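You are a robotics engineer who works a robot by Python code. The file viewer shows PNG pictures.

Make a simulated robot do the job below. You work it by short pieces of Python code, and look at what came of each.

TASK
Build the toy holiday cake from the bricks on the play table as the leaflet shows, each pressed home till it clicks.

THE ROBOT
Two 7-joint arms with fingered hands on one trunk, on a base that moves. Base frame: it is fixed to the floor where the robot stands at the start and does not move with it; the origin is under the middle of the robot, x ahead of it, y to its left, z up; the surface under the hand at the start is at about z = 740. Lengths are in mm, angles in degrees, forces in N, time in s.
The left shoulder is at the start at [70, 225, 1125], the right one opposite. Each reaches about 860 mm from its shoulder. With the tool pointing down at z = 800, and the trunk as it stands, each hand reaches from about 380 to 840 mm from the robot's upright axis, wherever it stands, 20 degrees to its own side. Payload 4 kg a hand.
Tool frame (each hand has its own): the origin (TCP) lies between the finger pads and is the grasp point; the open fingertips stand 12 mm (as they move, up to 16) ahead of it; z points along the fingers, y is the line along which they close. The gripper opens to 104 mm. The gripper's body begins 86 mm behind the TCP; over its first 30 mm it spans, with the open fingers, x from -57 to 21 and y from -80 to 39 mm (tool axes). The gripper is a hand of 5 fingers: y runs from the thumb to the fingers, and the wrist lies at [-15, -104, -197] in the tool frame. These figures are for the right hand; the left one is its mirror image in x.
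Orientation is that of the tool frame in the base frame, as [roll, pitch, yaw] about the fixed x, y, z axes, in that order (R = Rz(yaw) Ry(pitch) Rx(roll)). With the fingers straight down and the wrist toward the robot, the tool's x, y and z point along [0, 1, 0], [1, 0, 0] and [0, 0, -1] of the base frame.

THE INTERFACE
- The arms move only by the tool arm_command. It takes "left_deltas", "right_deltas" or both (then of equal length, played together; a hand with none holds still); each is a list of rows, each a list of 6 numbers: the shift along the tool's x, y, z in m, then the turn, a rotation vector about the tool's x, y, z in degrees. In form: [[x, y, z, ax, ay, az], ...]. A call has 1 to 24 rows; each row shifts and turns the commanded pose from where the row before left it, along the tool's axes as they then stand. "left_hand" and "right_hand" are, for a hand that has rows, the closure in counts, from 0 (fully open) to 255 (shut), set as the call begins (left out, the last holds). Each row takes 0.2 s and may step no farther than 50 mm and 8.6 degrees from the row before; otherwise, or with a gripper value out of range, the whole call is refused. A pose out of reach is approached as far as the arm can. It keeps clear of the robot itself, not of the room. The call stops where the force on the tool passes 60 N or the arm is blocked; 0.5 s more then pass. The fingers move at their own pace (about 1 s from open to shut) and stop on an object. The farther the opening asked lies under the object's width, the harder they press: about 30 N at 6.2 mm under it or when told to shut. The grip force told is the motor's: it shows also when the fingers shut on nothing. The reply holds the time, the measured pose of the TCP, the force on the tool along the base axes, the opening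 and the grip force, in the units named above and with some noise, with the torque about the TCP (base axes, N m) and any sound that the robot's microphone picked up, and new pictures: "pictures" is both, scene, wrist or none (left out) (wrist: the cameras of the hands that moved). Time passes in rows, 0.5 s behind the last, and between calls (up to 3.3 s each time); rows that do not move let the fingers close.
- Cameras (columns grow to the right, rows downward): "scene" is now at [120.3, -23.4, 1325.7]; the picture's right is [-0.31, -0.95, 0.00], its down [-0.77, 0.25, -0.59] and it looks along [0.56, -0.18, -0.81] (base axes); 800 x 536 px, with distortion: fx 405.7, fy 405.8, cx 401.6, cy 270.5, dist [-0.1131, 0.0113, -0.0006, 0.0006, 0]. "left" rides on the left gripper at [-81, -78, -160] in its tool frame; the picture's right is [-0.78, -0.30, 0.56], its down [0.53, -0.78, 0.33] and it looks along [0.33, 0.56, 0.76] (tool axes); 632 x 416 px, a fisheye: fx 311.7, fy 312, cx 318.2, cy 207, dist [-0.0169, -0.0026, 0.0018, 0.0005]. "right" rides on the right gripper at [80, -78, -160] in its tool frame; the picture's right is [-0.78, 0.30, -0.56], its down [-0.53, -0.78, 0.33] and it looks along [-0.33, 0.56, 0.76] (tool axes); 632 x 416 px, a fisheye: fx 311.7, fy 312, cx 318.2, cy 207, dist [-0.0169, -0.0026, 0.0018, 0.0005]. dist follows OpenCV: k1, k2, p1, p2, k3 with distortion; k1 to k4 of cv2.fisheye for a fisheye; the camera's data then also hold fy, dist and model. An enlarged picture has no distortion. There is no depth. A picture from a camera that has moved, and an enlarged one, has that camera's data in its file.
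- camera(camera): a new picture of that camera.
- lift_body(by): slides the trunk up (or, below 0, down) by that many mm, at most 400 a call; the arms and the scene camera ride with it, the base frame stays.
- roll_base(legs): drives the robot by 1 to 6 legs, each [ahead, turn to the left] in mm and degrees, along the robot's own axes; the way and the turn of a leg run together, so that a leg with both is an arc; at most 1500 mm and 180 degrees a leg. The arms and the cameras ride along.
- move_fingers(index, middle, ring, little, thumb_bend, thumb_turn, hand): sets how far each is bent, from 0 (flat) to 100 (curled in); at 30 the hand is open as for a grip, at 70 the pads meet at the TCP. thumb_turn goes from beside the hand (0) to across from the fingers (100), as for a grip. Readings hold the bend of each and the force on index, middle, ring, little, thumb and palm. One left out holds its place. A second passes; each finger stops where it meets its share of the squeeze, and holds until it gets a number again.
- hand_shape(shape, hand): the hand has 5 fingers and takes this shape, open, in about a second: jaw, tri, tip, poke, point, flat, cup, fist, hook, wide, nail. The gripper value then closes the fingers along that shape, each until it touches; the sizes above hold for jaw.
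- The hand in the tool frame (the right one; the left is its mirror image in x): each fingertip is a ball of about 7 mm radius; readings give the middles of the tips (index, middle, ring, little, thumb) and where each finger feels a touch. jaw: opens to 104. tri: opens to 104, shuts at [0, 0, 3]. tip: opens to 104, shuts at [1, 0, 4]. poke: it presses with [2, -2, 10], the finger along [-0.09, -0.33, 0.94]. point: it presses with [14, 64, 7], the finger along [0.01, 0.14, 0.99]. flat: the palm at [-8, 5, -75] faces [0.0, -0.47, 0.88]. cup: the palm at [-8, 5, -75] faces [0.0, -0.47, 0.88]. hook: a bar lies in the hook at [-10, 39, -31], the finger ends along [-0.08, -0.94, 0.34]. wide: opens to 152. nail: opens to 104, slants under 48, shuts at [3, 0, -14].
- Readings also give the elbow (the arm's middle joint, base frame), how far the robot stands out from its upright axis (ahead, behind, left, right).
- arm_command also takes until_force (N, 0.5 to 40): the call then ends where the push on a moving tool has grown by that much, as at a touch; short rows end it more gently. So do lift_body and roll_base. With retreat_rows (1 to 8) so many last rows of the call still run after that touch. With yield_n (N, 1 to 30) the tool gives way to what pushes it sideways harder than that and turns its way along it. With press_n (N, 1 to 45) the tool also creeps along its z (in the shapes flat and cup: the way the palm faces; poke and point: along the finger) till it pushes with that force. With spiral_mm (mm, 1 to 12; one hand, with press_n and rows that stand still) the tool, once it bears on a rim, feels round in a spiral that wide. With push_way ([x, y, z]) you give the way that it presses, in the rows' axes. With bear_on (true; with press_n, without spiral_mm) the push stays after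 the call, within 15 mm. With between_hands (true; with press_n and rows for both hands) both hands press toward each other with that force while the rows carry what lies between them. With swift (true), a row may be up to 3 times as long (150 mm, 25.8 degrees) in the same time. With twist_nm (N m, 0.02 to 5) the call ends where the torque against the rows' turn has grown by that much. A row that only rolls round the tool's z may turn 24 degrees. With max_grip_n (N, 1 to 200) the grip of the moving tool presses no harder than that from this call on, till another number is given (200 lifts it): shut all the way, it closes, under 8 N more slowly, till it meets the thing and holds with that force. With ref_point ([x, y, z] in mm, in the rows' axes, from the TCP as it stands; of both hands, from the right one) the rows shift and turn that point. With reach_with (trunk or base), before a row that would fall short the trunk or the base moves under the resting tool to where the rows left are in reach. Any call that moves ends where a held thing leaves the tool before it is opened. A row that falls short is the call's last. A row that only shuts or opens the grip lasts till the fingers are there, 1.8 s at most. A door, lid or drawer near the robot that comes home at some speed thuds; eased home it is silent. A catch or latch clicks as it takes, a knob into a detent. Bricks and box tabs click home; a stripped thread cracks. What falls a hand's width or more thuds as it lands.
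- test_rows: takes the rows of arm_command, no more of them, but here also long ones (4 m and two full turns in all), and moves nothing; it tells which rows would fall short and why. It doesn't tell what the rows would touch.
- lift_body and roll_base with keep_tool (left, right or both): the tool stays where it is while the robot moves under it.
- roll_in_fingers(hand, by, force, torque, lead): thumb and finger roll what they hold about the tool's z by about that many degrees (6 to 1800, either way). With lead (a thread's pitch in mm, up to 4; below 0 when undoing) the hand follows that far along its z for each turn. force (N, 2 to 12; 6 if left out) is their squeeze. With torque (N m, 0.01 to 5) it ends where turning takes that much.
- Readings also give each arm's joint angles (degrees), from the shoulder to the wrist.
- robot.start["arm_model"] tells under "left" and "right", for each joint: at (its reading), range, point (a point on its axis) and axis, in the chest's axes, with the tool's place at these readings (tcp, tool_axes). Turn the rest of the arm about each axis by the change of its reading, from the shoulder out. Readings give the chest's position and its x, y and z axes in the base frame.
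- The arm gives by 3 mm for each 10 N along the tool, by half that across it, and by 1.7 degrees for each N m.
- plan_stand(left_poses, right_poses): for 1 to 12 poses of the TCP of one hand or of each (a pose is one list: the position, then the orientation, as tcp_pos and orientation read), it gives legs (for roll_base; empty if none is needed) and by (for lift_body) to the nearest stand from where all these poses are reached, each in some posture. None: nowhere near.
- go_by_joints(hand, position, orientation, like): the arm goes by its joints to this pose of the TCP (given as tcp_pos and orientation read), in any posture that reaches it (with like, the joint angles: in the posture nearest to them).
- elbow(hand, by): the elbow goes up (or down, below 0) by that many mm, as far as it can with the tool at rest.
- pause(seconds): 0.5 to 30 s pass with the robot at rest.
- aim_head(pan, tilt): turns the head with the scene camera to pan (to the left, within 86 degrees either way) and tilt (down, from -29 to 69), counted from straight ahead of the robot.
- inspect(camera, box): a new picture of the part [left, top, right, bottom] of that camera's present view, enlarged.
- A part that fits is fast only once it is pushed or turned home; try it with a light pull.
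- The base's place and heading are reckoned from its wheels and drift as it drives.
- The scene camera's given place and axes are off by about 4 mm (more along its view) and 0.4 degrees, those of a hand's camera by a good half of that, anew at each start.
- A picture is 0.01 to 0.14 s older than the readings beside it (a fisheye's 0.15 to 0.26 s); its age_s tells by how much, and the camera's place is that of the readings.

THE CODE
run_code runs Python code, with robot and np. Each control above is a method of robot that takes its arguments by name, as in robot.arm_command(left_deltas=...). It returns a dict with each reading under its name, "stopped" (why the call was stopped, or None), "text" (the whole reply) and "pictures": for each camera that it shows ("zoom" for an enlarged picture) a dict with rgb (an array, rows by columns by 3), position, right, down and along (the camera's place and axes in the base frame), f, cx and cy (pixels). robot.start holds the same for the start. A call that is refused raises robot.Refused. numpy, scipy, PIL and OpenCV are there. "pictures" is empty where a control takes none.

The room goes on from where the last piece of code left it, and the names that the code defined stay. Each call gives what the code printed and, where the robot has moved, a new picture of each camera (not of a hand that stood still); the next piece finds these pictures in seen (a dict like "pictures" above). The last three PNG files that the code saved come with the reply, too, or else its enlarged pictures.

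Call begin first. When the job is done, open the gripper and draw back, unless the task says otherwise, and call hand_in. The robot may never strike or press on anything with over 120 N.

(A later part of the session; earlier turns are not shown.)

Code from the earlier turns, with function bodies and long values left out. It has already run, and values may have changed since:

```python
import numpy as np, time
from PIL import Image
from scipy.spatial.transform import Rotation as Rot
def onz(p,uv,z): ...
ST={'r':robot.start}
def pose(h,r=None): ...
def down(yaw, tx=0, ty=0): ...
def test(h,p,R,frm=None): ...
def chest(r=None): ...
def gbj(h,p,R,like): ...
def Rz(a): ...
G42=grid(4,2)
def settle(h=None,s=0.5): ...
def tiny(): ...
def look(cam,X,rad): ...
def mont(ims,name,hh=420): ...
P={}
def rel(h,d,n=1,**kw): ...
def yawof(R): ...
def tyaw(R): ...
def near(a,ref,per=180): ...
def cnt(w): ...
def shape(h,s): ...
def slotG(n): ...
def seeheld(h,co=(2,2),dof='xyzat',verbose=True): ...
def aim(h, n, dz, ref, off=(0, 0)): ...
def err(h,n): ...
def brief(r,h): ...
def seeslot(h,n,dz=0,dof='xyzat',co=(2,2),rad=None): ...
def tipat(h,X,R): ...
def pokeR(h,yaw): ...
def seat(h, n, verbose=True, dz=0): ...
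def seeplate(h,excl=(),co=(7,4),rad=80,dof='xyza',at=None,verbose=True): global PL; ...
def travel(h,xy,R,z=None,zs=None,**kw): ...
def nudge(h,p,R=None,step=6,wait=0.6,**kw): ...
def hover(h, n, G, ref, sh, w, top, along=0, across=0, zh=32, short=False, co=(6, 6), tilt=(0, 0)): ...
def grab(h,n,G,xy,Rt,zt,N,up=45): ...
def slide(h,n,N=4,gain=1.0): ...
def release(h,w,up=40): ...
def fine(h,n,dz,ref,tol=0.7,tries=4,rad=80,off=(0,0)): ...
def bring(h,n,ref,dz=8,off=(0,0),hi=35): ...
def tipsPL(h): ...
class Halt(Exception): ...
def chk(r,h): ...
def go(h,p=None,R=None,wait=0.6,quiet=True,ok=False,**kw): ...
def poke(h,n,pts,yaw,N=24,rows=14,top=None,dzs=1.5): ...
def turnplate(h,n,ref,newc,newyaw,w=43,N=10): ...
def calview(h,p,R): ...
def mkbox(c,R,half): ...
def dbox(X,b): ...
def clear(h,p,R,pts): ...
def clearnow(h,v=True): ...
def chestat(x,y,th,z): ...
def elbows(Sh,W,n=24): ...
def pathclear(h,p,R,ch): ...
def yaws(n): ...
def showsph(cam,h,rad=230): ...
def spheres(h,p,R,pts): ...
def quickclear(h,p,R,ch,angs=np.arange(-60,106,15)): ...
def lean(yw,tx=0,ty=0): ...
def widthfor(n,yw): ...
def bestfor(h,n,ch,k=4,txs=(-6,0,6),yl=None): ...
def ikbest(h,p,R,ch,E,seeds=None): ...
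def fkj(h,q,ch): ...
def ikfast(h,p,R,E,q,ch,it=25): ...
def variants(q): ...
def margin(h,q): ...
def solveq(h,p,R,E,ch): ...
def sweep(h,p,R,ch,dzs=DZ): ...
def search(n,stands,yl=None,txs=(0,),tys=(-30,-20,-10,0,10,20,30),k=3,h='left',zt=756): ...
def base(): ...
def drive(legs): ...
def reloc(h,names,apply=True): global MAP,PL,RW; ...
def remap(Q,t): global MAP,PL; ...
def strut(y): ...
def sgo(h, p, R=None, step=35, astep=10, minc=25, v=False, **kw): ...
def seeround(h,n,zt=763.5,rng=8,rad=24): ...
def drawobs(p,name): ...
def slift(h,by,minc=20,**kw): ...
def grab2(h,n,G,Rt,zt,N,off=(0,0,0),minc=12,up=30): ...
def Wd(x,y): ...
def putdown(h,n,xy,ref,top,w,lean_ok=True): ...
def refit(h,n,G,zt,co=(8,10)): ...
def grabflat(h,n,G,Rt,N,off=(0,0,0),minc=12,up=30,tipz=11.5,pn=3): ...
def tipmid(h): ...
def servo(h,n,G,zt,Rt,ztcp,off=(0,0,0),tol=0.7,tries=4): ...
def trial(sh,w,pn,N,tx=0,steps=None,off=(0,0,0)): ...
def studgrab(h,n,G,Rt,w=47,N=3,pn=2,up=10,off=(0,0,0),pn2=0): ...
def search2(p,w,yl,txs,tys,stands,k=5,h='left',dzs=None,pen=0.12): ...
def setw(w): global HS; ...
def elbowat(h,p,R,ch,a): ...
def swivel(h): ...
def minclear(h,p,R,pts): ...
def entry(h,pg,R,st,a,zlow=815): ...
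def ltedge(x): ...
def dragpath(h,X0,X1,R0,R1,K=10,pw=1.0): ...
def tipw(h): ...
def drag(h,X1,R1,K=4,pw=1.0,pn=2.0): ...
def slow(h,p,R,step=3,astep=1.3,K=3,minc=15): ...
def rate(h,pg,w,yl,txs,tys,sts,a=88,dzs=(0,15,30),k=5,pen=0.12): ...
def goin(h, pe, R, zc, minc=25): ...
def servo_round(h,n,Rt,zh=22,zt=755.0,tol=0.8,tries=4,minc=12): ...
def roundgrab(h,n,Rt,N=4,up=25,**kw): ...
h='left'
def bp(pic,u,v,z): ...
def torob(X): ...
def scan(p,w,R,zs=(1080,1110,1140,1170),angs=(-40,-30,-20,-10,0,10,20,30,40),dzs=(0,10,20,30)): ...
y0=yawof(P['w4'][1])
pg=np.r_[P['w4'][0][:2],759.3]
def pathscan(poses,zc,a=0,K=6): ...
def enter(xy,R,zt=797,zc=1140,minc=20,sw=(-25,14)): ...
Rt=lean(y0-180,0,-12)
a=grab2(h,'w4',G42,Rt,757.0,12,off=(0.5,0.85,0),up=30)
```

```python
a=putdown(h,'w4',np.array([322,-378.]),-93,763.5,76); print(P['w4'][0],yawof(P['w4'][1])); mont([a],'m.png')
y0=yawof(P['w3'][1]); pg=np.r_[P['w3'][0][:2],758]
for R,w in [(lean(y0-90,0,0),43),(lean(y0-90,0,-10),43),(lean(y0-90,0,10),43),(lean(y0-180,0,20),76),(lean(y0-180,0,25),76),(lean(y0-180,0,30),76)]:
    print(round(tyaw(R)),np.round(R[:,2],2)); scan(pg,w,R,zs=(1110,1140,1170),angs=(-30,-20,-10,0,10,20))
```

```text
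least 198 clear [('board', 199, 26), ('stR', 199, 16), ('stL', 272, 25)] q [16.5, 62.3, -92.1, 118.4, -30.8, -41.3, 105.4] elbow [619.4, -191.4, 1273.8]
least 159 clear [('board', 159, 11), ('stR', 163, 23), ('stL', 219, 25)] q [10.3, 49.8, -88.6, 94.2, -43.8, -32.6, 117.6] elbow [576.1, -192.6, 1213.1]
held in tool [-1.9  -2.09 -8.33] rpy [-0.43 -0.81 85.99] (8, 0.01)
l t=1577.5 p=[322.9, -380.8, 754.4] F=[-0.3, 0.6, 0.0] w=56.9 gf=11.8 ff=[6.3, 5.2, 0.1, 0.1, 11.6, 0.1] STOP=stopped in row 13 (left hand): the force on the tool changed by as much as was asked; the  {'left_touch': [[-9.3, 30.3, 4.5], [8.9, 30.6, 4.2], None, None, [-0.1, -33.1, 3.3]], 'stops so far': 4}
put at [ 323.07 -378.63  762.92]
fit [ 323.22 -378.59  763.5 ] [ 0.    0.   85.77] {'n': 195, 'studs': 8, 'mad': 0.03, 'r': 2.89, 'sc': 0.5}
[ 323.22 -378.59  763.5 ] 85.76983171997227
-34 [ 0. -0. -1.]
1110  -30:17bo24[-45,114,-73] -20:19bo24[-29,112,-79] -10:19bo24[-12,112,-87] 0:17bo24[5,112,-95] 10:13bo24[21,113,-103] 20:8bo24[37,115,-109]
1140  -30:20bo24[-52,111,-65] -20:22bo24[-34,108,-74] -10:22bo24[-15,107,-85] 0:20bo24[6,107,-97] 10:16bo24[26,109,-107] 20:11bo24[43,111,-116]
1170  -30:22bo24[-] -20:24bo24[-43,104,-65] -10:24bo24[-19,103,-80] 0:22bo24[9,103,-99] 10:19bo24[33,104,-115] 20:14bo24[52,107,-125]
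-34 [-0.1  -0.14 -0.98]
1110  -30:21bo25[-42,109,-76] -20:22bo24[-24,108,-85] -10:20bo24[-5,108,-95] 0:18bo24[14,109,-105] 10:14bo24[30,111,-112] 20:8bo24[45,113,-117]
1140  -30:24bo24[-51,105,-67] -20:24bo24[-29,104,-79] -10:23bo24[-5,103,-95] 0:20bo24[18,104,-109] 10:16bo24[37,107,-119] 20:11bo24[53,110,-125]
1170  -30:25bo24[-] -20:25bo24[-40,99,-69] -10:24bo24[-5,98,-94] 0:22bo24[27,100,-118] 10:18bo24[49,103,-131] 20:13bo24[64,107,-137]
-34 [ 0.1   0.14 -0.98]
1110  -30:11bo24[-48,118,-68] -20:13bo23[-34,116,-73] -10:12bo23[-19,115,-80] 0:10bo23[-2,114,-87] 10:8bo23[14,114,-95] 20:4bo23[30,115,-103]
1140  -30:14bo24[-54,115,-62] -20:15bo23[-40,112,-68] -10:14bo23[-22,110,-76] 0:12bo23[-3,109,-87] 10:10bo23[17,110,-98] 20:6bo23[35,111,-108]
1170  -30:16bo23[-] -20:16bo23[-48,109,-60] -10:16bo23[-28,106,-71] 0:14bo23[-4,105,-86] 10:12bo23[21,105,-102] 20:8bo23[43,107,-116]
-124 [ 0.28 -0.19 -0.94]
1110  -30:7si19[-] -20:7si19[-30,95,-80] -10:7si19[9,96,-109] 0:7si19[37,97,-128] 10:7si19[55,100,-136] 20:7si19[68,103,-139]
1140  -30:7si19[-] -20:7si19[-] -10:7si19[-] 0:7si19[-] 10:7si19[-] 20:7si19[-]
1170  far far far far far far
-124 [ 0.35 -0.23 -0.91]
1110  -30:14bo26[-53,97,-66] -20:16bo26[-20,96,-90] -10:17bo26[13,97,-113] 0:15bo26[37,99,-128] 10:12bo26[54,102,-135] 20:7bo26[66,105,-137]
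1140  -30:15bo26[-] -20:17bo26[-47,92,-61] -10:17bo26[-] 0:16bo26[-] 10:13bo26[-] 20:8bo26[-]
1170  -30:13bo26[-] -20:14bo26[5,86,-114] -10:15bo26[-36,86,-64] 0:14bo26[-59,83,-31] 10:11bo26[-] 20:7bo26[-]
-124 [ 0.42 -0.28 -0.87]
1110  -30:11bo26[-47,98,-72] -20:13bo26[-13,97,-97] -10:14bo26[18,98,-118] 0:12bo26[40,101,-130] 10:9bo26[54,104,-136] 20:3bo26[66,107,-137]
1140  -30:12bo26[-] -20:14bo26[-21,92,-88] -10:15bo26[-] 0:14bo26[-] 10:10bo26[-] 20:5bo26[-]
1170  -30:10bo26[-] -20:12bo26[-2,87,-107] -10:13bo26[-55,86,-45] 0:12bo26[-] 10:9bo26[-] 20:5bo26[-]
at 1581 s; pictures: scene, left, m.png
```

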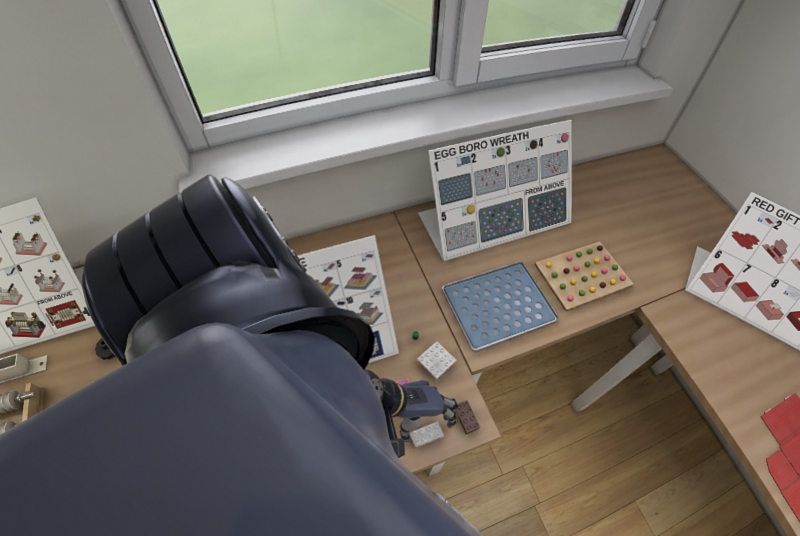

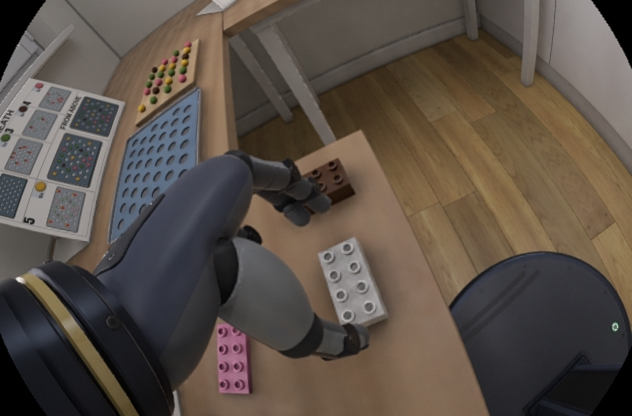

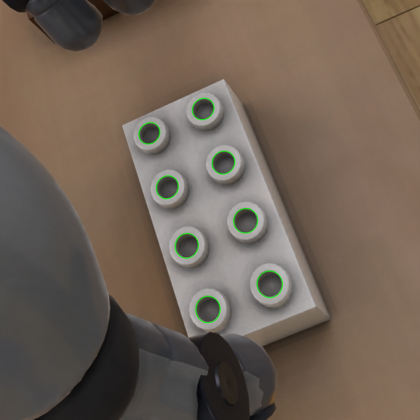

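```python
for R,w in [(lean(y0-90,5,-5),43),(lean(y0-90,8,-5),43),(lean(y0-90,8,0),43)]:
    print(round(tyaw(R)),np.round(R[:,2],2)); scan(pg,w,R,zs=(1140,1160),angs=(-20,-10,0,10))
setw(43)
pathscan([([838,-190,795.],down(-95)),([850,-180,785.],lean(-70,3,0)),(pg+[0,0,25],lean(y0-90,6,-5)),(pg,lean(y0-90,6,-5))],1145,a=-8)
pm,Rm=pose(h); sgo(h,[pm[0]+60,pm[1]-40,900],Rm,step=60)
sgo(h,[520,-470,1080],down(-100),step=80,astep=15,grip=cnt(43)); print(swivel(h))
```

```text
-34 [-0.12 -0.02 -0.99]
1140  -20:33wa8[-35,107,-73] -10:33wa8[-15,106,-85] 0:32bo24[7,106,-97] 10:28bo24[27,107,-108]
1160  -20:33wa8[-41,104,-68] -10:33wa8[-17,103,-82] 0:33wa8[9,103,-99] 10:30bo24[32,104,-113]
-34 [-0.16  0.   -0.99]
1140  -20:29wa8[-37,107,-72] -10:29wa8[-17,106,-82] 0:29wa8[4,105,-94] 10:29wa8[24,106,-105]
1160  -20:29wa8[-43,104,-65] -10:29wa8[-21,103,-79] 0:29wa8[5,102,-95] 10:29wa8[29,103,-110]
-34 [-0.12  0.08 -0.99]
1140  -20:32wa8[-39,109,-70] -10:32wa8[-21,108,-78] 0:32wa8[-1,107,-89] 10:32wa8[19,107,-100]
1160  -20:32wa8[-44,107,-64] -10:32wa8[-24,105,-75] 0:32wa8[-1,104,-89] 10:32wa8[22,104,-103]
 31si19 36si19 38bo20 37bo20 36bo20 35bo20 36bo20
 36bo20 40bo20 46bo20 47wa8 41wa8 36wa8 31wa8
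 31wa8 31wa8 31wa8 31wa8 31wa8 31wa8 31wa8
least 150 clear [('stR', 150, 17), ('board', 156, 11), ('stL', 277, 23)] q [20.9, 67.7, -88.6, 113.2, -26.5, -29.1, 106.0] elbow [636.0, -192.8, 1303.3]
least 149 clear [('board', 148, 1), ('stR', 193, 1), ('egg', 217, 11)] q [45.2, 95.0, -82.0, 126.8, 43.4, -25.8, 37.9] elbow [657.4, -130.8, 1446.4]
66.0
at 1589 s; pictures: scene, left
```

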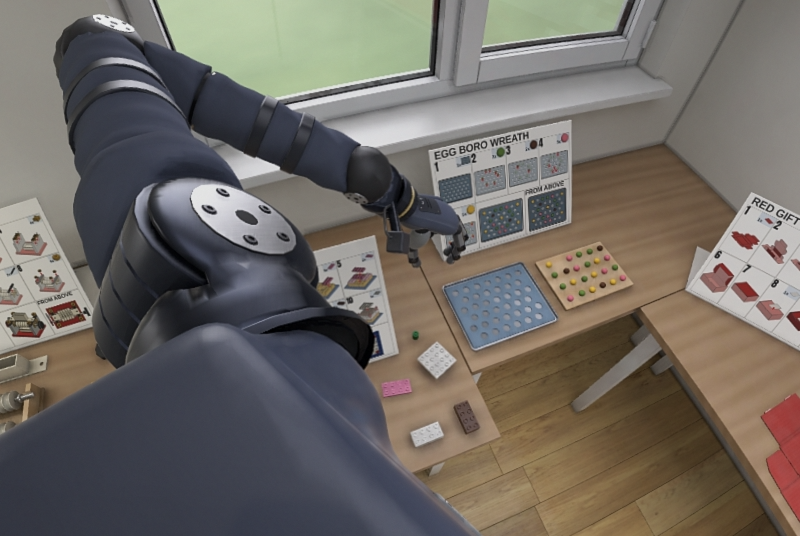

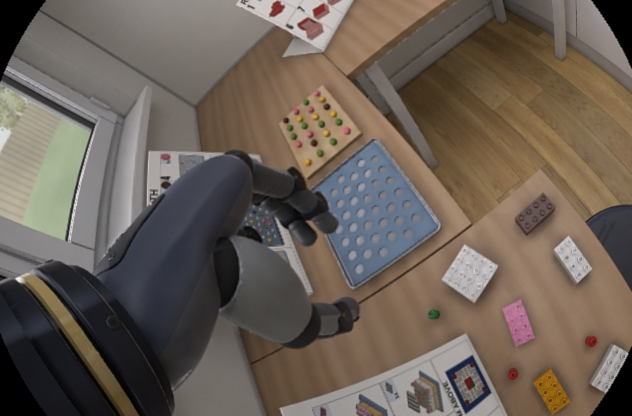

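```python
def elbowup():
    pf=np.array([730,-300,1190.]); Rf=down(-95)
    sgo(h,pf,Rf,step=80,astep=15)
    if abs(swivel(h))>12 or ST['r'][h+'_joint angles'][5]<0:
        gbj(h,pf,Rf,[-9,134,-75,105,53,46,42]); settle()
    print(swivel(h))
elbowup()
enter([838,-190],down(-95),zc=1145)
Rt=lean(y0-90,5,-5)
sgo(h,[850,-180,790.],lean(-70,3,0),step=20,astep=8,minc=20,until_force=4); print(swivel(h))
sgo(h,pg+[0,0,28],Rt,step=20,astep=8,minc=18,until_force=4); print(swivel(h))
a=refit(h,'w3',G42,763.5,co=(4,4)); mont([a],'m.png')
```

```text
least 120 clear [('board', 171, 1), ('wall', 185, 16), ('sill', 233, 1)] q [69.8, 128.1, -93.9, 105.2, 131.7, -43.0, -60.1] elbow [570.7, 29.1, 1498.9]
l t=1597.6 p=[730.2, -300.6, 1189.3] F=[0.3, 0.9, 0.2] w=42.1 gf=0.1 ff=[0.0, 0.0, 0.1, 0.1, 0.0, 0.0] {'stops so far': 4}
[-7.7, 133.9, -75.3, 104.7, 51.8, 45.4, 42.9] [588.5, -183.0, 1649.7]
2.0
least 83 clear [('wall', 83, 16), ('sill', 91, 1), ('board', 153, 1)] q [-7.4, 105.9, -88.4, 65.2, 47.9, 62.5, 43.4] elbow [654.5, -146.1, 1506.5]
swivel -6.0
sweep least (27, 'sill', 8, -161)
chest z 1147.0 clear [('sill', 29, 19), ('board', 44, 20), ('stL', 71, 20)] q [-7.4, 105.8, -88.4, 65.1, 47.8, 62.4, 43.4] elbow [653.8, -148.8, 1216.5]
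least 32 clear [('board', 32, 20), ('sill', 62, 19), ('stL', 64, 20)] q [-6.0, 109.2, -90.6, 75.1, 61.6, 46.7, 51.2] elbow [649.3, -145.8, 1238.0]
-6.0
least 34 clear [('wall', 34, 8), ('board', 51, 23), ('sill', 58, 18)] q [-7.9, 108.8, -89.0, 74.4, 72.1, 32.7, 77.0] elbow [650.4, -150.4, 1232.6]
-8.0
fit [ 888.38 -163.29  764.47] [ 0.    0.   56.34] {'n': 196, 'studs': 8, 'mad': 0.01, 'r': 2.91, 'sc': 0.5}
at 1631 s; pictures: scene, right, left, m.png
```

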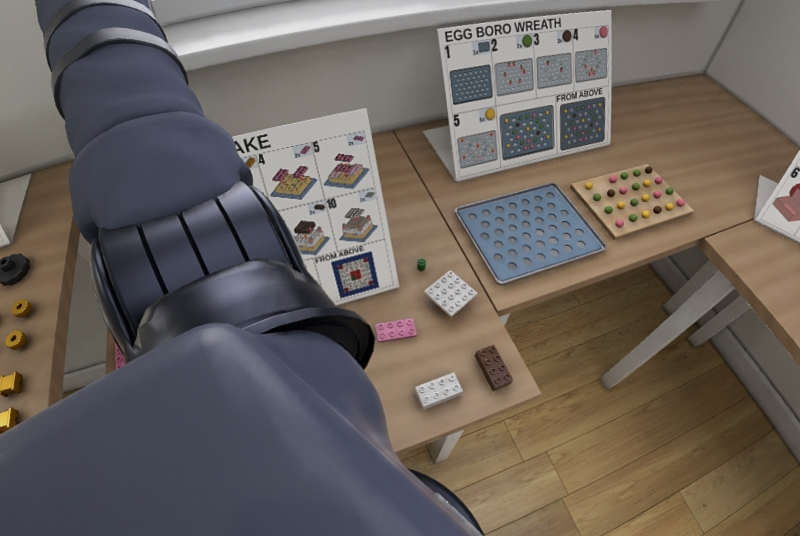

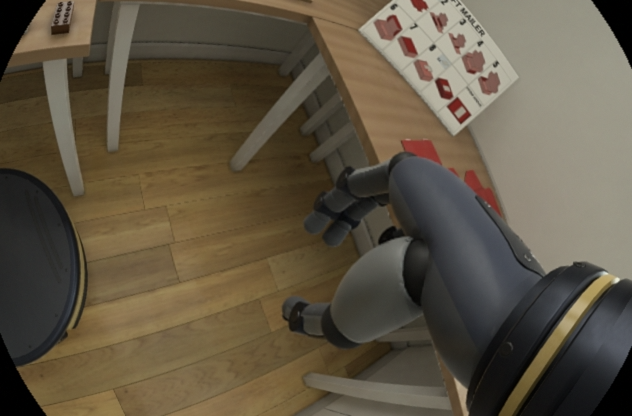

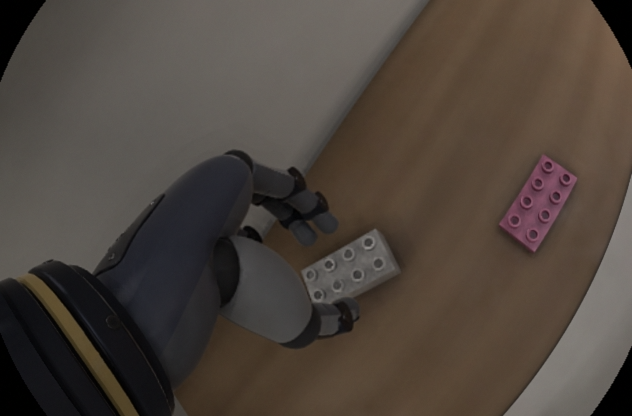

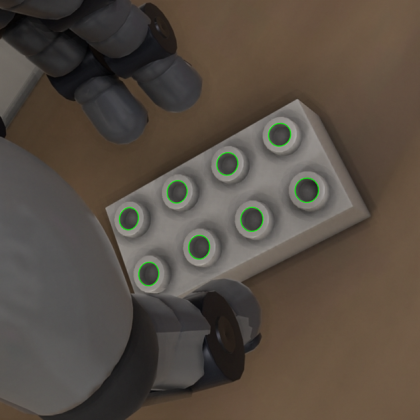

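```python
print(ST['r'][h+'_fingertips'])
a=grab2(h,'w3',G42,Rt,758.0,12,off=(0,0.8,0),up=30); mont([a],'m.png'); clearnow(h); print(swivel(h))
```

```text
[[-7.5, 28.1, 3.6], [9.0, 28.7, 4.3], [25.2, -6.5, -54.7], [36.0, -8.2, -61.4], [0.3, -29.0, 3.1]]
least 33 clear [('wall', 33, 8), ('board', 41, 24), ('sill', 61, 19)] q [-7.5, 106.5, -88.9, 72.9, 72.8, 31.8, 76.2] elbow [655.4, -148.3, 1225.0]
l t=1635.6 p=[888.3, -165.9, 758.5] F=[0.1, -0.4, 0.2] w=24.6 gf=12.1 ff=[6.9, 5.2, 0.0, 0.0, 11.9, 0.1] {'left_mean force': [0.25, -0.1, 0.27], 'left_touch': [[-8.8, 14.3, 4.6], [9.3, 16.0, 4.3], None, None, [-0.3, -15.4, 2.7]], 'stops so far': 4}
clear [('board', 34, 24), ('wall', 34, 8), ('sill', 65, 19)] q [-7.2, 104.6, -88.3, 71.6, 72.9, 30.9, 75.6] elbow [654.4, -145.2, 1211.4]
l t=1637.7 p=[890.4, -167.6, 789.9] F=[-0.4, 0.1, -0.2] w=25.5 gf=12.1 ff=[7.1, 4.9, 0.1, 0.0, 12.0, 0.0] {'left_mean force': [-0.08, 0.23, -0.14], 'left_touch': [[-9.3, 15.0, 3.6], [9.2, 15.4, 3.7], None, None, [-1.7, -16.1, 3.5]], 'stops so far': 4}
held in tool [ 0.57 -1.66 -5.66] rpy [ 1.3  -0.09 55.66] (6, 0.0)
clear [('wall', 32, 8), ('board', 52, 23), ('sill', 55, 18)] q [-7.9, 109.2, -88.4, 74.6, 71.4, 32.0, 78.1] elbow [651.7, -147.9, 1237.3]
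-6.0
at 1638 s; pictures: scene, left, m.png
```

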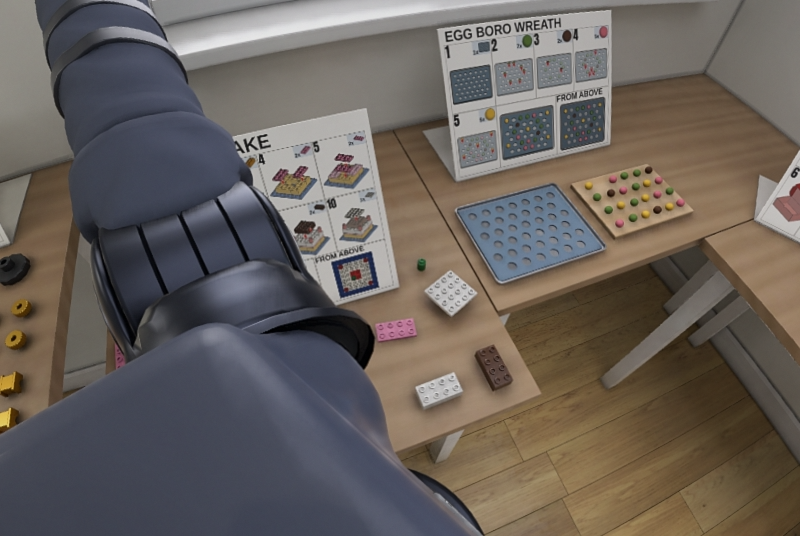

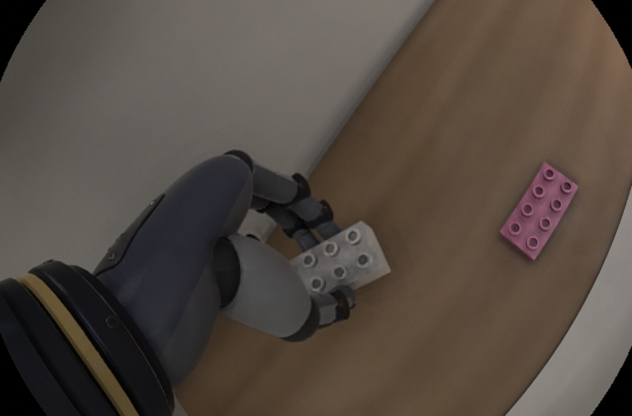

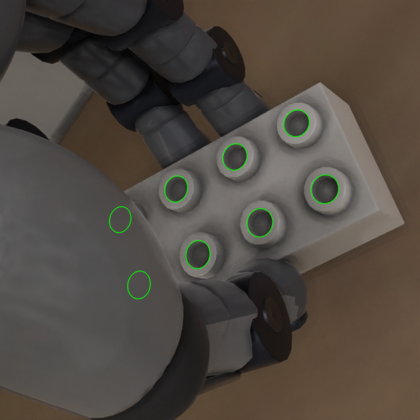

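```python
sgo(h,[850,-180,792.],lean(-70,3,0),step=20,astep=8,minc=18)
sgo(h,[837,-190,797],down(-95),step=20,astep=8,minc=18)
slift(h,1440-chest()[0][2],minc=20,until_force=8)
sgo(h,[720,-340,1105],down(-95),step=60,astep=15)
sgo(h,[560,-470,1060],down(-92),step=70,astep=15)
sgo(h,[400,-400,900],lean(-95,5,-5),step=70,astep=15)
print(test(h,[325,-292,757],lean(-95,5,-5))['text'][:100])
a=putdown(h,'w3',np.array([325,-293.]),-95,763.5,43); print(P['w3'][0],yawof(P['w3'][1])); mont([a],'m.png')
```

```text
least 31 clear [('board', 31, 20), ('sill', 60, 19), ('stL', 67, 20)] q [-4.6, 109.6, -91.3, 75.3, 60.6, 46.5, 52.0] elbow [648.3, -146.6, 1239.7]
least 31 clear [('sill', 31, 19), ('board', 40, 20), ('stL', 70, 20)] q [-4.7, 106.2, -90.4, 66.1, 47.6, 62.4, 43.0] elbow [652.1, -143.0, 1219.7]
sweep least (28, 'board', 20, 40)
chest z 1436.6 clear [('wall', 86, 16), ('sill', 97, 1), ('board', 152, 1)] q [-7.1, 106.7, -89.3, 66.3, 48.9, 63.1, 42.6] elbow [652.7, -145.6, 1511.9]
least 90 clear [('board', 90, 1), ('stR', 167, 1), ('sill', 187, 11)] q [-4.6, 119.3, -67.8, 102.5, 49.8, 29.4, 40.5] elbow [629.3, -160.1, 1579.7]
least 64 clear [('board', 106, 1), ('stR', 165, 1), ('egg', 185, 0)] q [43.3, 94.9, -83.7, 121.3, 35.6, -22.7, 49.3] elbow [658.6, -131.0, 1442.9]
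least 117 clear [('board', 150, 11), ('stR', 154, 16), ('wall', 287, 29)] q [27.0, 68.6, -95.0, 116.6, -13.9, -37.7, 91.6] elbow [641.2, -202.9, 1314.1]
every row is in reach
left fingertips at the last pose, as now bent (base frame): [[314.0, -308.0, 7
least 174 clear [('stR', 205, 11), ('board', 208, 27), ('stL', 262, 24)] q [10.2, 63.6, -98.7, 124.0, -37.2, -54.6, 101.6] elbow [622.8, -169.6, 1276.6]
least 173 clear [('board', 173, 27), ('stR', 199, 16), ('stL', 211, 25)] q [8.8, 51.2, -98.6, 100.2, -42.7, -47.1, 112.4] elbow [580.2, -180.5, 1217.1]
held in tool [ 0.77 -1.84 -5.51] rpy [ 0.76 -2.08 -4.94] (6, 0.01)
l t=1690.2 p=[324.4, -296.3, 759.1] F=[0.4, 0.0, 1.2] w=25.3 gf=12.0 ff=[6.9, 5.0, 0.0, 0.1, 11.9, 0.0] STOP=stopped in row 11 (left hand): the force on the tool changed by as much as was asked; the  {'left_touch': [[-8.7, 14.9, 4.3], [9.3, 15.8, 4.5], None, None, [-0.1, -15.6, 3.2]], 'stops so far': 4}
put at [ 325.95 -294.89  764.58]
fit [ 326.22 -294.71  763.5 ] [ 0.    0.   -6.23] {'n': 194, 'studs': 8, 'mad': 0.06, 'r': 2.92, 'sc': 0.5}
[ 326.22 -294.71  763.5 ] -6.233468850645966
at 1694 s; pictures: scene, right, left, m.png
```

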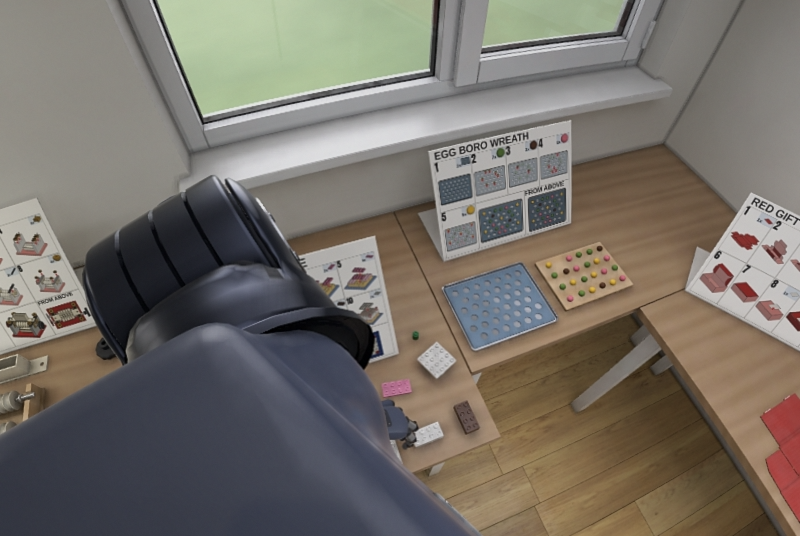

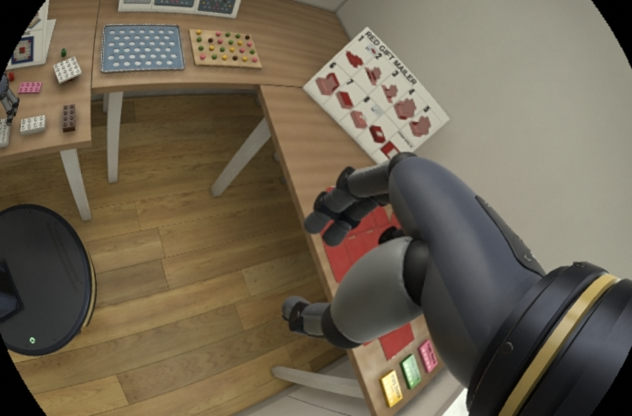

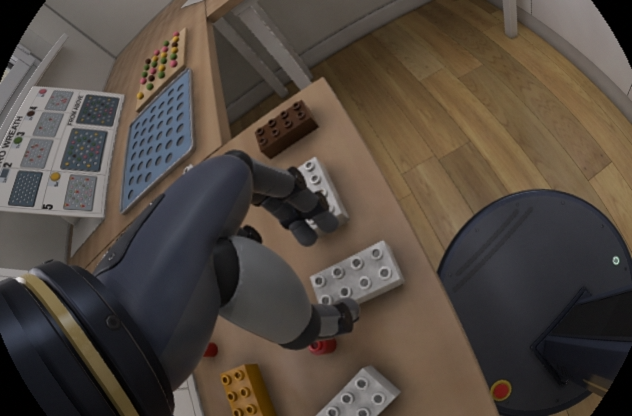

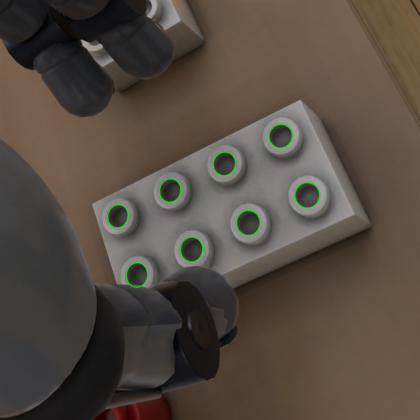

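```python
pm,Rm=pose(h); sgo(h,[pm[0]+60,pm[1]-100,900],Rm,step=60)
sgo(h,[520,-470,1080],down(-100),step=80,astep=15)
y0=yawof(P['p4'][1]); pg=np.r_[P['p4'][0][:2],736]
for R in [lean(y0+90,0,0),lean(y0+90,0,-8),lean(y0+90,0,8)]:
    print(round(tyaw(R)),np.round(R[:,2],2)); scan(pg,43,R,zs=(1060,1090,1120),angs=(-20,-10,0,10,20),dzs=(0,8,16))
for x,y,yw in [(835,-240,-95),(850,-240,-80),(860,-230,-65),(875,-220,-50),(810,-250,-115)]:
    print(x,y,yw); scan(np.array([x,y,736.]),43,down(yw),zs=(1130,),angs=(-20,-10,0,10,20))
```

```text
least 157 clear [('stR', 161, 16), ('board', 162, 11), ('stL', 286, 23)] q [25.5, 67.9, -95.3, 116.9, -19.6, -37.0, 96.4] elbow [640.1, -199.3, 1308.0]
least 147 clear [('board', 147, 1), ('stR', 194, 1), ('egg', 212, 11)] q [47.2, 94.3, -84.0, 126.3, 43.7, -26.1, 37.6] elbow [661.5, -137.2, 1441.9]
168 [-0.  0. -1.]
1060  -20:14si19[-] -10:14si19[-59,120,-38] 0:14si19[-53,116,-35] 10:14si19[-46,112,-32] 20:14si19[-39,108,-29]
1090  -20:14si19[-] -10:14si19[-] 0:14si19[-] 10:14si19[-56,110,-22] 20:14si19[-51,106,-18]
1120  -20:14si19[-] -10:14si19[-] 0:14si19[-] 10:14si19[-] 20:14si19[-]
168 [ 0.03  0.14 -0.99]
1060  -20:12bo26[-] -10:17bo26[-] 0:19bo26[-57,118,-30] 10:20si19[-52,114,-26] 20:17bo27[-47,110,-22]
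1090  -20:16bo26[-] -10:20si19[-] 0:20si19[-] 10:20si19[-] 20:20si19[-59,108,-11]
1120  -20:19bo26[-] -10:20si19[-] 0:20si19[-] 10:20si19[-] 20:20si19[-]
168 [-0.03 -0.14 -0.99]
1060  -20:13si19[-] -10:13si19[-56,117,-41] 0:13si19[-49,114,-39] 10:13si19[-41,110,-37] 20:13si19[-32,106,-37]
1090  -20:13si19[-] -10:13si19[-] 0:13si19[-58,111,-30] 10:13si19[-52,107,-27] 20:13si19[-45,103,-25]
1120  -20:13si19[-] -10:13si19[-] 0:13si19[-] 10:13si19[-] 20:13si19[-]
835 -240 -95
1130  -20:28bo25[-57,107,-51] -10:29bo25[-41,104,-57] 0:28bo25[-20,101,-70] 10:24bo25[7,100,-88] 20:19bo25[35,101,-107]
850 -240 -80
1130  -20:25bo25[-54,108,-54] -10:26bo25[-37,105,-62] 0:25bo25[-16,103,-74] 10:22bo25[10,102,-91] 20:16bo25[35,103,-107]
860 -230 -65
1130  -20:22bo25[-49,109,-58] -10:23bo25[-32,106,-67] 0:22bo24[-10,104,-79] 10:18bo24[13,104,-94] 20:13bo25[36,105,-108]
875 -220 -50
1130  -20:19bo24[-48,110,-60] -10:18bo24[-31,107,-68] 0:16bo24[-10,105,-80] 10:13bo24[13,105,-94] 20:9bo24[36,106,-108]
810 -250 -115
1130  -20:28si19[-] -10:28si19[-51,105,-48] 0:28si19[-34,102,-56] 10:28si19[-9,100,-71] 20:25bo25[22,99,-93]
at 1702 s; pictures: scene, left
```

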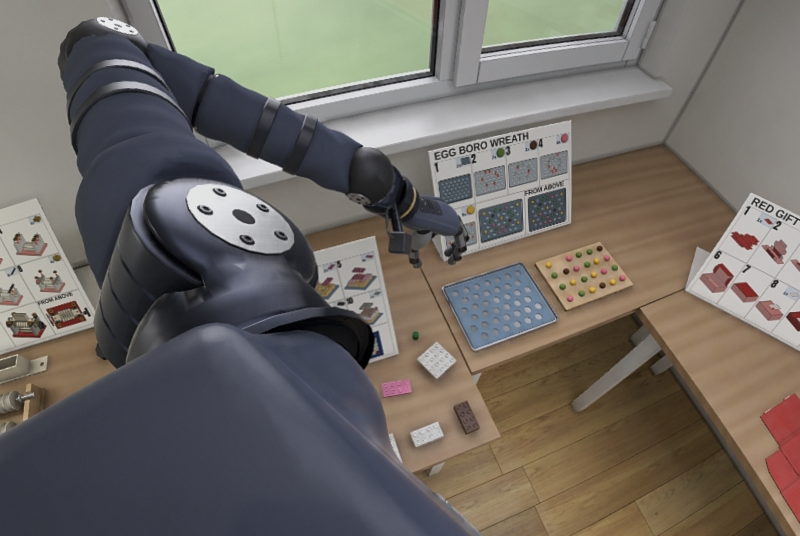

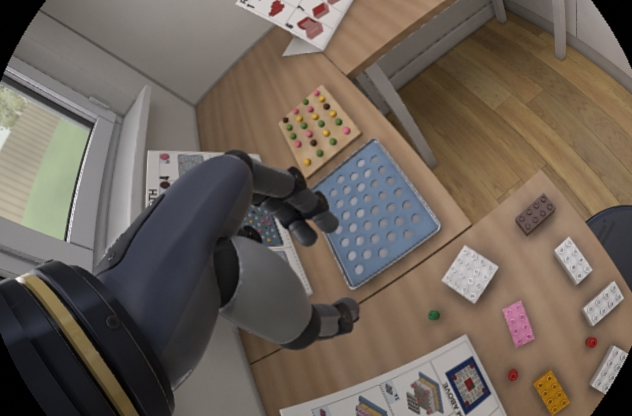

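```python
shape(h,'poke'); settle(); print(ST['r'][h+'_fingertips'])
for x,y,R in [(769,-238,lean(-115,0,-8)),(769,-238,lean(-125,0,-5)),(769,-238,lean(-135,0,0)),(810,-250,lean(-110,0,0)),(840,-275,lean(-90,0,0)),(855,-300,lean(-80,0,0))]:
    print(x,y,round(tyaw(R))); scan(np.array([x,y,751.]),'poke',R,zs=(1125,),angs=(-20,-10,0,10,20),dzs=(0,15,30))
elbowup()
```

```text
[[-1.8, 1.9, 3.2], [8.7, -4.0, -47.0], [24.7, -7.5, -55.2], [37.5, -9.6, -61.1], [-6.6, -2.3, -40.5]]
769 -238 -115
1125  -20:33bo25[-54,112,-54] -10:35bo25[-40,108,-58] 0:34bo25[-24,106,-66] 10:32bo25[-3,104,-77] 20:27bo25[20,103,-92]
769 -238 -125
1125  -20:34si19[-55,112,-52] -10:34si19[-43,109,-55] 0:34si19[-27,106,-62] 10:34si19[-8,104,-72] 20:30bo25[16,103,-87]
769 -238 -135
1125  -20:35si19[-55,113,-52] -10:35si19[-43,110,-55] 0:35si19[-28,107,-61] 10:35si19[-9,105,-71] 20:31bo25[14,103,-85]
810 -250 -110
1125  -20:30si19[-54,111,-54] -10:30si19[-40,108,-58] 0:30si19[-23,105,-66] 10:30si19[-2,104,-78] 20:30si19[21,103,-92]
840 -275 -90
1125  -20:33si19[-55,113,-53] -10:33si19[-42,109,-56] 0:33si19[-27,106,-62] 10:33si19[-7,104,-73] 20:31bo25[15,103,-87]
855 -300 -80
1125  -20:34si19[-57,115,-50] -10:34si19[-47,112,-51] 0:34si19[-33,108,-56] 10:34si19[-16,105,-63] 20:33bo25[5,103,-76]
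least 119 clear [('board', 174, 0), ('wall', 183, 16), ('sill', 234, 0)] q [70.3, 128.2, -94.1, 104.3, 131.9, -43.9, -60.9] elbow [571.7, 29.9, 1500.6]
l t=1712.8 p=[731.6, -298.8, 1189.9] F=[-0.1, -0.4, -0.4] w=0.0 gf=0.2 ff=[0.0, 0.1, 0.1, 0.0, 0.0, 0.1] {'stops so far': 4}
[-6.8, 133.6, -75.4, 104.8, 51.2, 44.6, 43.0] [587.2, -181.6, 1647.3]
4.0
at 1713 s; pictures: scene, left
```

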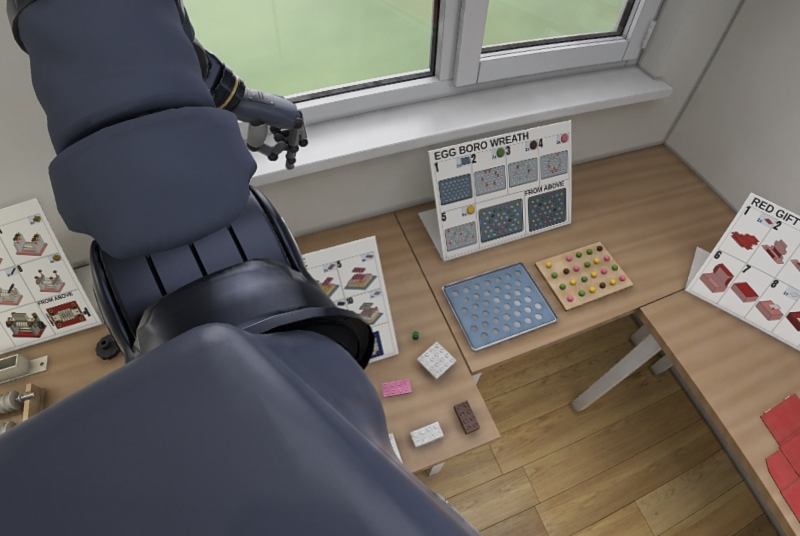

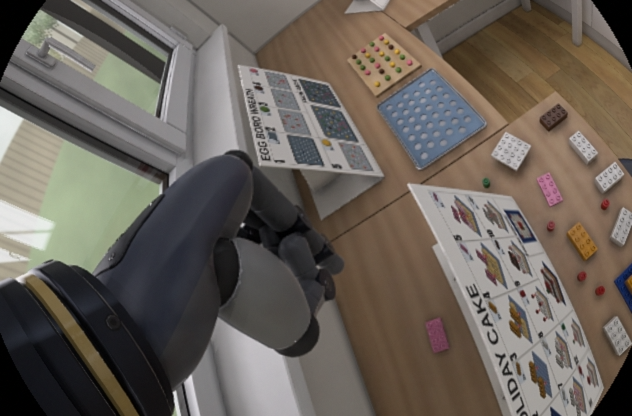

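```python
setw('poke')
enter([834,-225],down(-95),zt=790,zc=1130)
a=refit(h,'p4',G42,750.7,co=(4,4))
def plpt(n,al,ac,ref):
    c,R=P[n]; yw=near(yawof(R),ref,180); u=np.array([np.cos(np.radians(yw)),np.sin(np.radians(yw)),0]); v=np.array([u[1],-u[0],0]); return c+al*u+ac*v,u,v
X,u,v=plpt('p4',24,-28,78); Rt=lean(-116,0,-7)
sgo(h,tipat(h,np.r_[X[:2],772],Rt),Rt,step=20,astep=6,minc=18,until_force=4); print(swivel(h),tipw(h))
mont([a],'m.png')
```

```text
least 87 clear [('wall', 87, 8), ('sill', 101, 0), ('board', 155, 0)] q [-8.8, 108.9, -82.0, 70.4, 46.2, 57.4, 45.5] elbow [652.4, -154.5, 1527.3]
swivel -2.0
sweep least (28, 'board', 20, -257)
chest z 1131.1 clear [('sill', 34, 19), ('board', 46, 20), ('stL', 72, 20)] q [-10.1, 108.7, -81.3, 70.2, 46.9, 57.6, 45.1] elbow [651.4, -159.8, 1216.3]
fit [ 789.4  -268.58  750.25] [ 0.    0.   78.31] {'n': 196, 'studs': 8, 'mad': 0.02, 'r': 2.9, 'sc': 0.5}
least 35 clear [('sill', 41, 19), ('board', 43, 20), ('stL', 66, 20)] q [-14.4, 107.6, -71.4, 71.2, 28.0, 64.1, 43.8] elbow [654.3, -165.2, 1206.9]
4.0 [ 767.41 -241.15  771.85]
at 1743 s; pictures: scene, right, left, m.png
```

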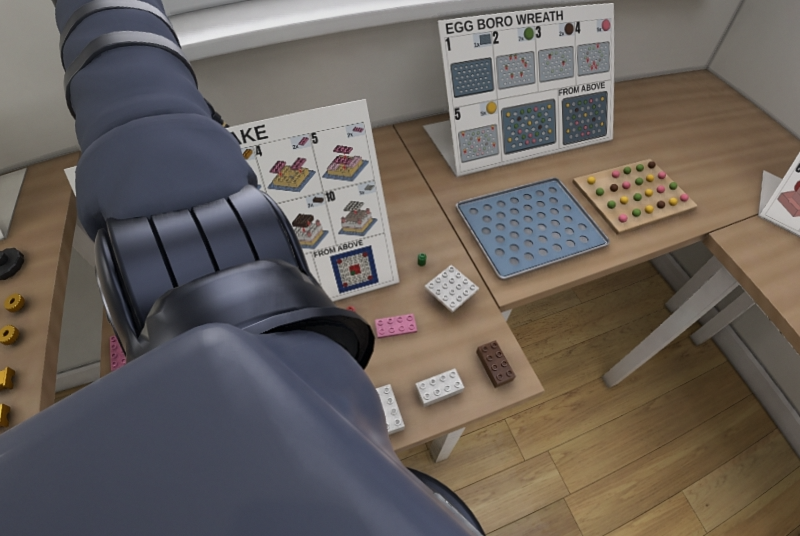

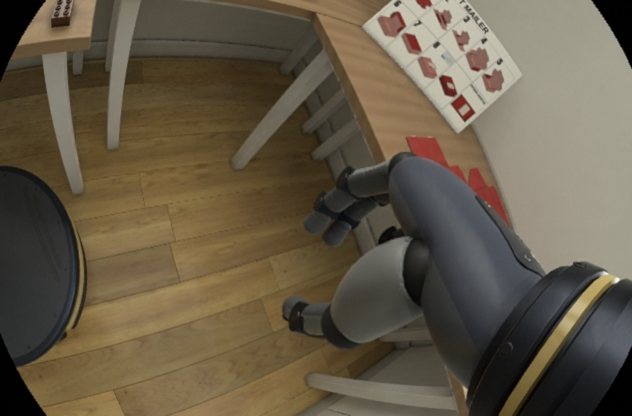

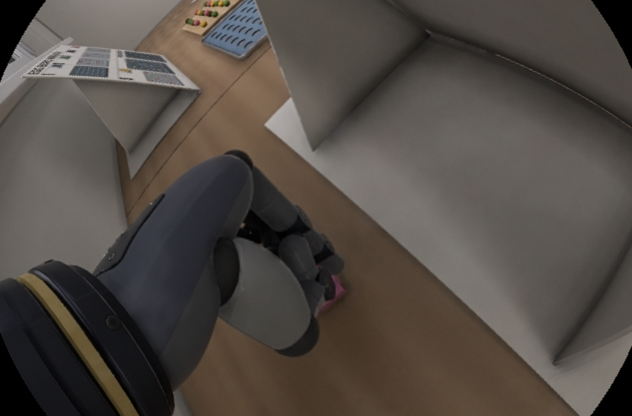

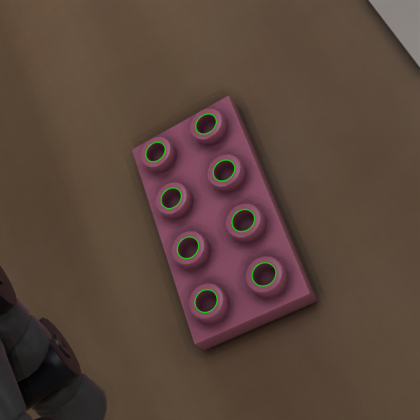

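```python
def stroke(L,a0,a1,R1,K=3):
    r=rel(h,[0,0,-(tipw(h)[2]-752)],n=5,until_force=2,quiet=True); chk(r,h)
    r=rel(h,[0,0,-9],n=12,until_force=1.5,quiet=True); settle(); zt=tipw(h)[2]; print('tip z',zt,bool(r['stopped']))
    zt=max(zt+1.0,747.8); X=tipw(h); X[2]=zt; R0=pose(h)[1]; rv=Rot.from_matrix(R0.T@R1).as_rotvec()
    go(h,tipat(h,X,R0),R0,step=2,wait=0)
    for k in range(1,K+1):
        a=np.radians(a0+(a1-a0)*(k-.5)/K); X=X+L/K*np.array([np.cos(a),np.sin(a),0]); R=R0@Rot.from_rotvec(rv*k/K).as_matrix()
        go(h,tipat(h,X,R),R,step=2.5,astep=1,wait=0,until_force=4); print(tipw(h),end=' ')
        if clearnow(h)<16: raise Halt('tight')
    chk(rel(h,[-3*np.cos(a),-3*np.sin(a),3],n=2,quiet=True),h); chk(rel(h,[0,0,25],n=4,quiet=True),h); settle()
stroke(48,-10,-42,lean(-108,0,-2))
sgo(h,[845,-250,790],down(-90),step=25,astep=8,minc=18)
z=look(h,P['p4'][0]+[20,-15,0],65); Image.fromarray(z['rgb']).save('m.png')
```

```text
tip z 748.7238840628581 True
[ 782.48 -242.2   747.52] clear [('board', 35, 25), ('sill', 47, 19), ('stL', 63, 20)] q [-14.2, 103.0, -70.1, 66.6, 28.3, 62.2, 44.6] elbow [658.4, -160.6, 1185.4]
[ 796.95 -249.76  750.76] clear [('board', 37, 25), ('sill', 39, 19), ('stL', 72, 20)] q [-13.8, 102.7, -69.6, 65.2, 29.3, 61.1, 46.3] elbow [657.0, -155.8, 1180.4]
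[ 810.48 -257.52  749.27] clear [('sill', 38, 19), ('board', 38, 25), ('wall', 77, 19)] q [-13.2, 102.6, -69.4, 64.9, 31.1, 58.5, 46.9] elbow [660.9, -154.3, 1182.3]
least 26 clear [('sill', 30, 19), ('board', 51, 20), ('wall', 74, 8)] q [-9.6, 108.9, -77.4, 70.3, 45.5, 52.7, 51.3] elbow [646.7, -156.0, 1218.0]
at 1758 s; pictures: scene, left, m.png
```

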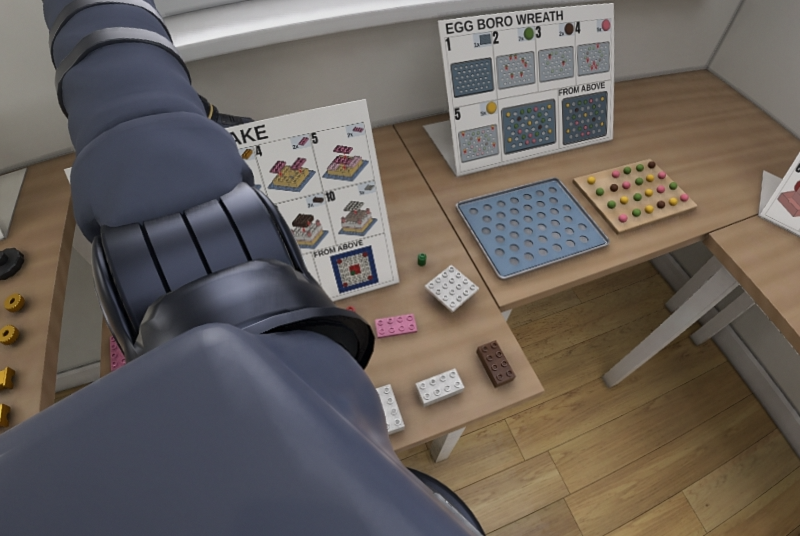

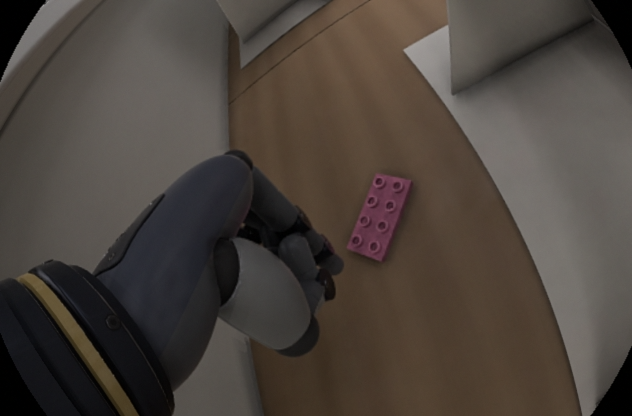

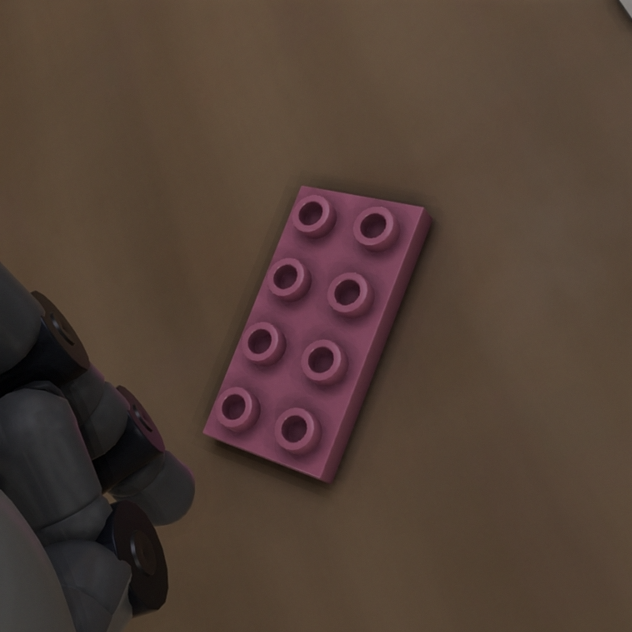

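```python
def twopt(z,n,uv0,uv1,zt):
    X=onz(z,np.array([uv0,uv1],float),zt); d=X[1]-X[0]; P[n]=(X.mean(0),Rz(np.degrees(np.arctan2(d[1],d[0])))); print(P[n][0],yawof(P[n][1]))
twopt(z,'p4',[342,220],[265,417],750.7)
a=refit(h,'p4',G42,750.7,co=(4,6)); tiny()
X,u,v=plpt('p4',24,-28,40); Rt=lean(-100,0,0); print(X,np.degrees(np.arctan2(v[1],v[0])))
```

```text
[ 810.77 -284.01  750.7 ] 41.96860137629499
fit [ 811.45 -285.26  749.19] [ 0.    0.   41.84] {'n': 196, 'studs': 8, 'mad': 0.03, 'r': 2.9, 'sc': 0.5}
[ 810.66 -248.39  749.19] -48.16047989014843
at 1758 s; pictures: t.png
```

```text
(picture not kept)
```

```python
Rt=lean(-103,0,0)
sgo(h,tipat(h,np.r_[X[:2],770],Rt),Rt,step=20,astep=6,minc=18,until_force=4)
stroke(56,-35,-72,lean(-88,0,0))
sgo(h,[848,-290,792],down(-84),step=25,astep=8,minc=18)
z=look(h,P['p4'][0]+[18,-30,0],65); Image.fromarray(z['rgb']).save('m.png')
```

```text
least 34 clear [('sill', 41, 19), ('board', 48, 24), ('stL', 67, 20)] q [-9.8, 107.4, -76.3, 71.2, 39.0, 56.1, 43.7] elbow [654.5, -154.4, 1209.0]
tip z 749.1113826518788 True
[ 822.49 -254.17  750.51] clear [('board', 36, 25), ('sill', 46, 19), ('stL', 73, 20)] q [-9.9, 103.6, -74.1, 67.7, 39.0, 53.1, 47.4] elbow [655.4, -152.1, 1189.0]
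[ 835.29 -273.34  752.2 ] clear [('board', 38, 25), ('sill', 41, 19), ('wall', 77, 8)] q [-10.5, 103.2, -70.2, 66.8, 37.7, 48.9, 53.7] elbow [655.3, -154.7, 1184.8]
[ 842.84 -287.6   748.51] clear [('board', 36, 25), ('sill', 43, 19), ('wall', 67, 8)] q [-10.6, 102.8, -67.4, 67.3, 37.7, 44.2, 57.7] elbow [657.4, -154.2, 1178.8]
least 33 clear [('sill', 34, 19), ('board', 48, 20), ('wall', 66, 8)] q [-8.9, 110.1, -70.9, 73.4, 42.5, 43.5, 59.2] elbow [648.0, -157.0, 1223.7]
at 1776 s; pictures: scene, left, m.png
```

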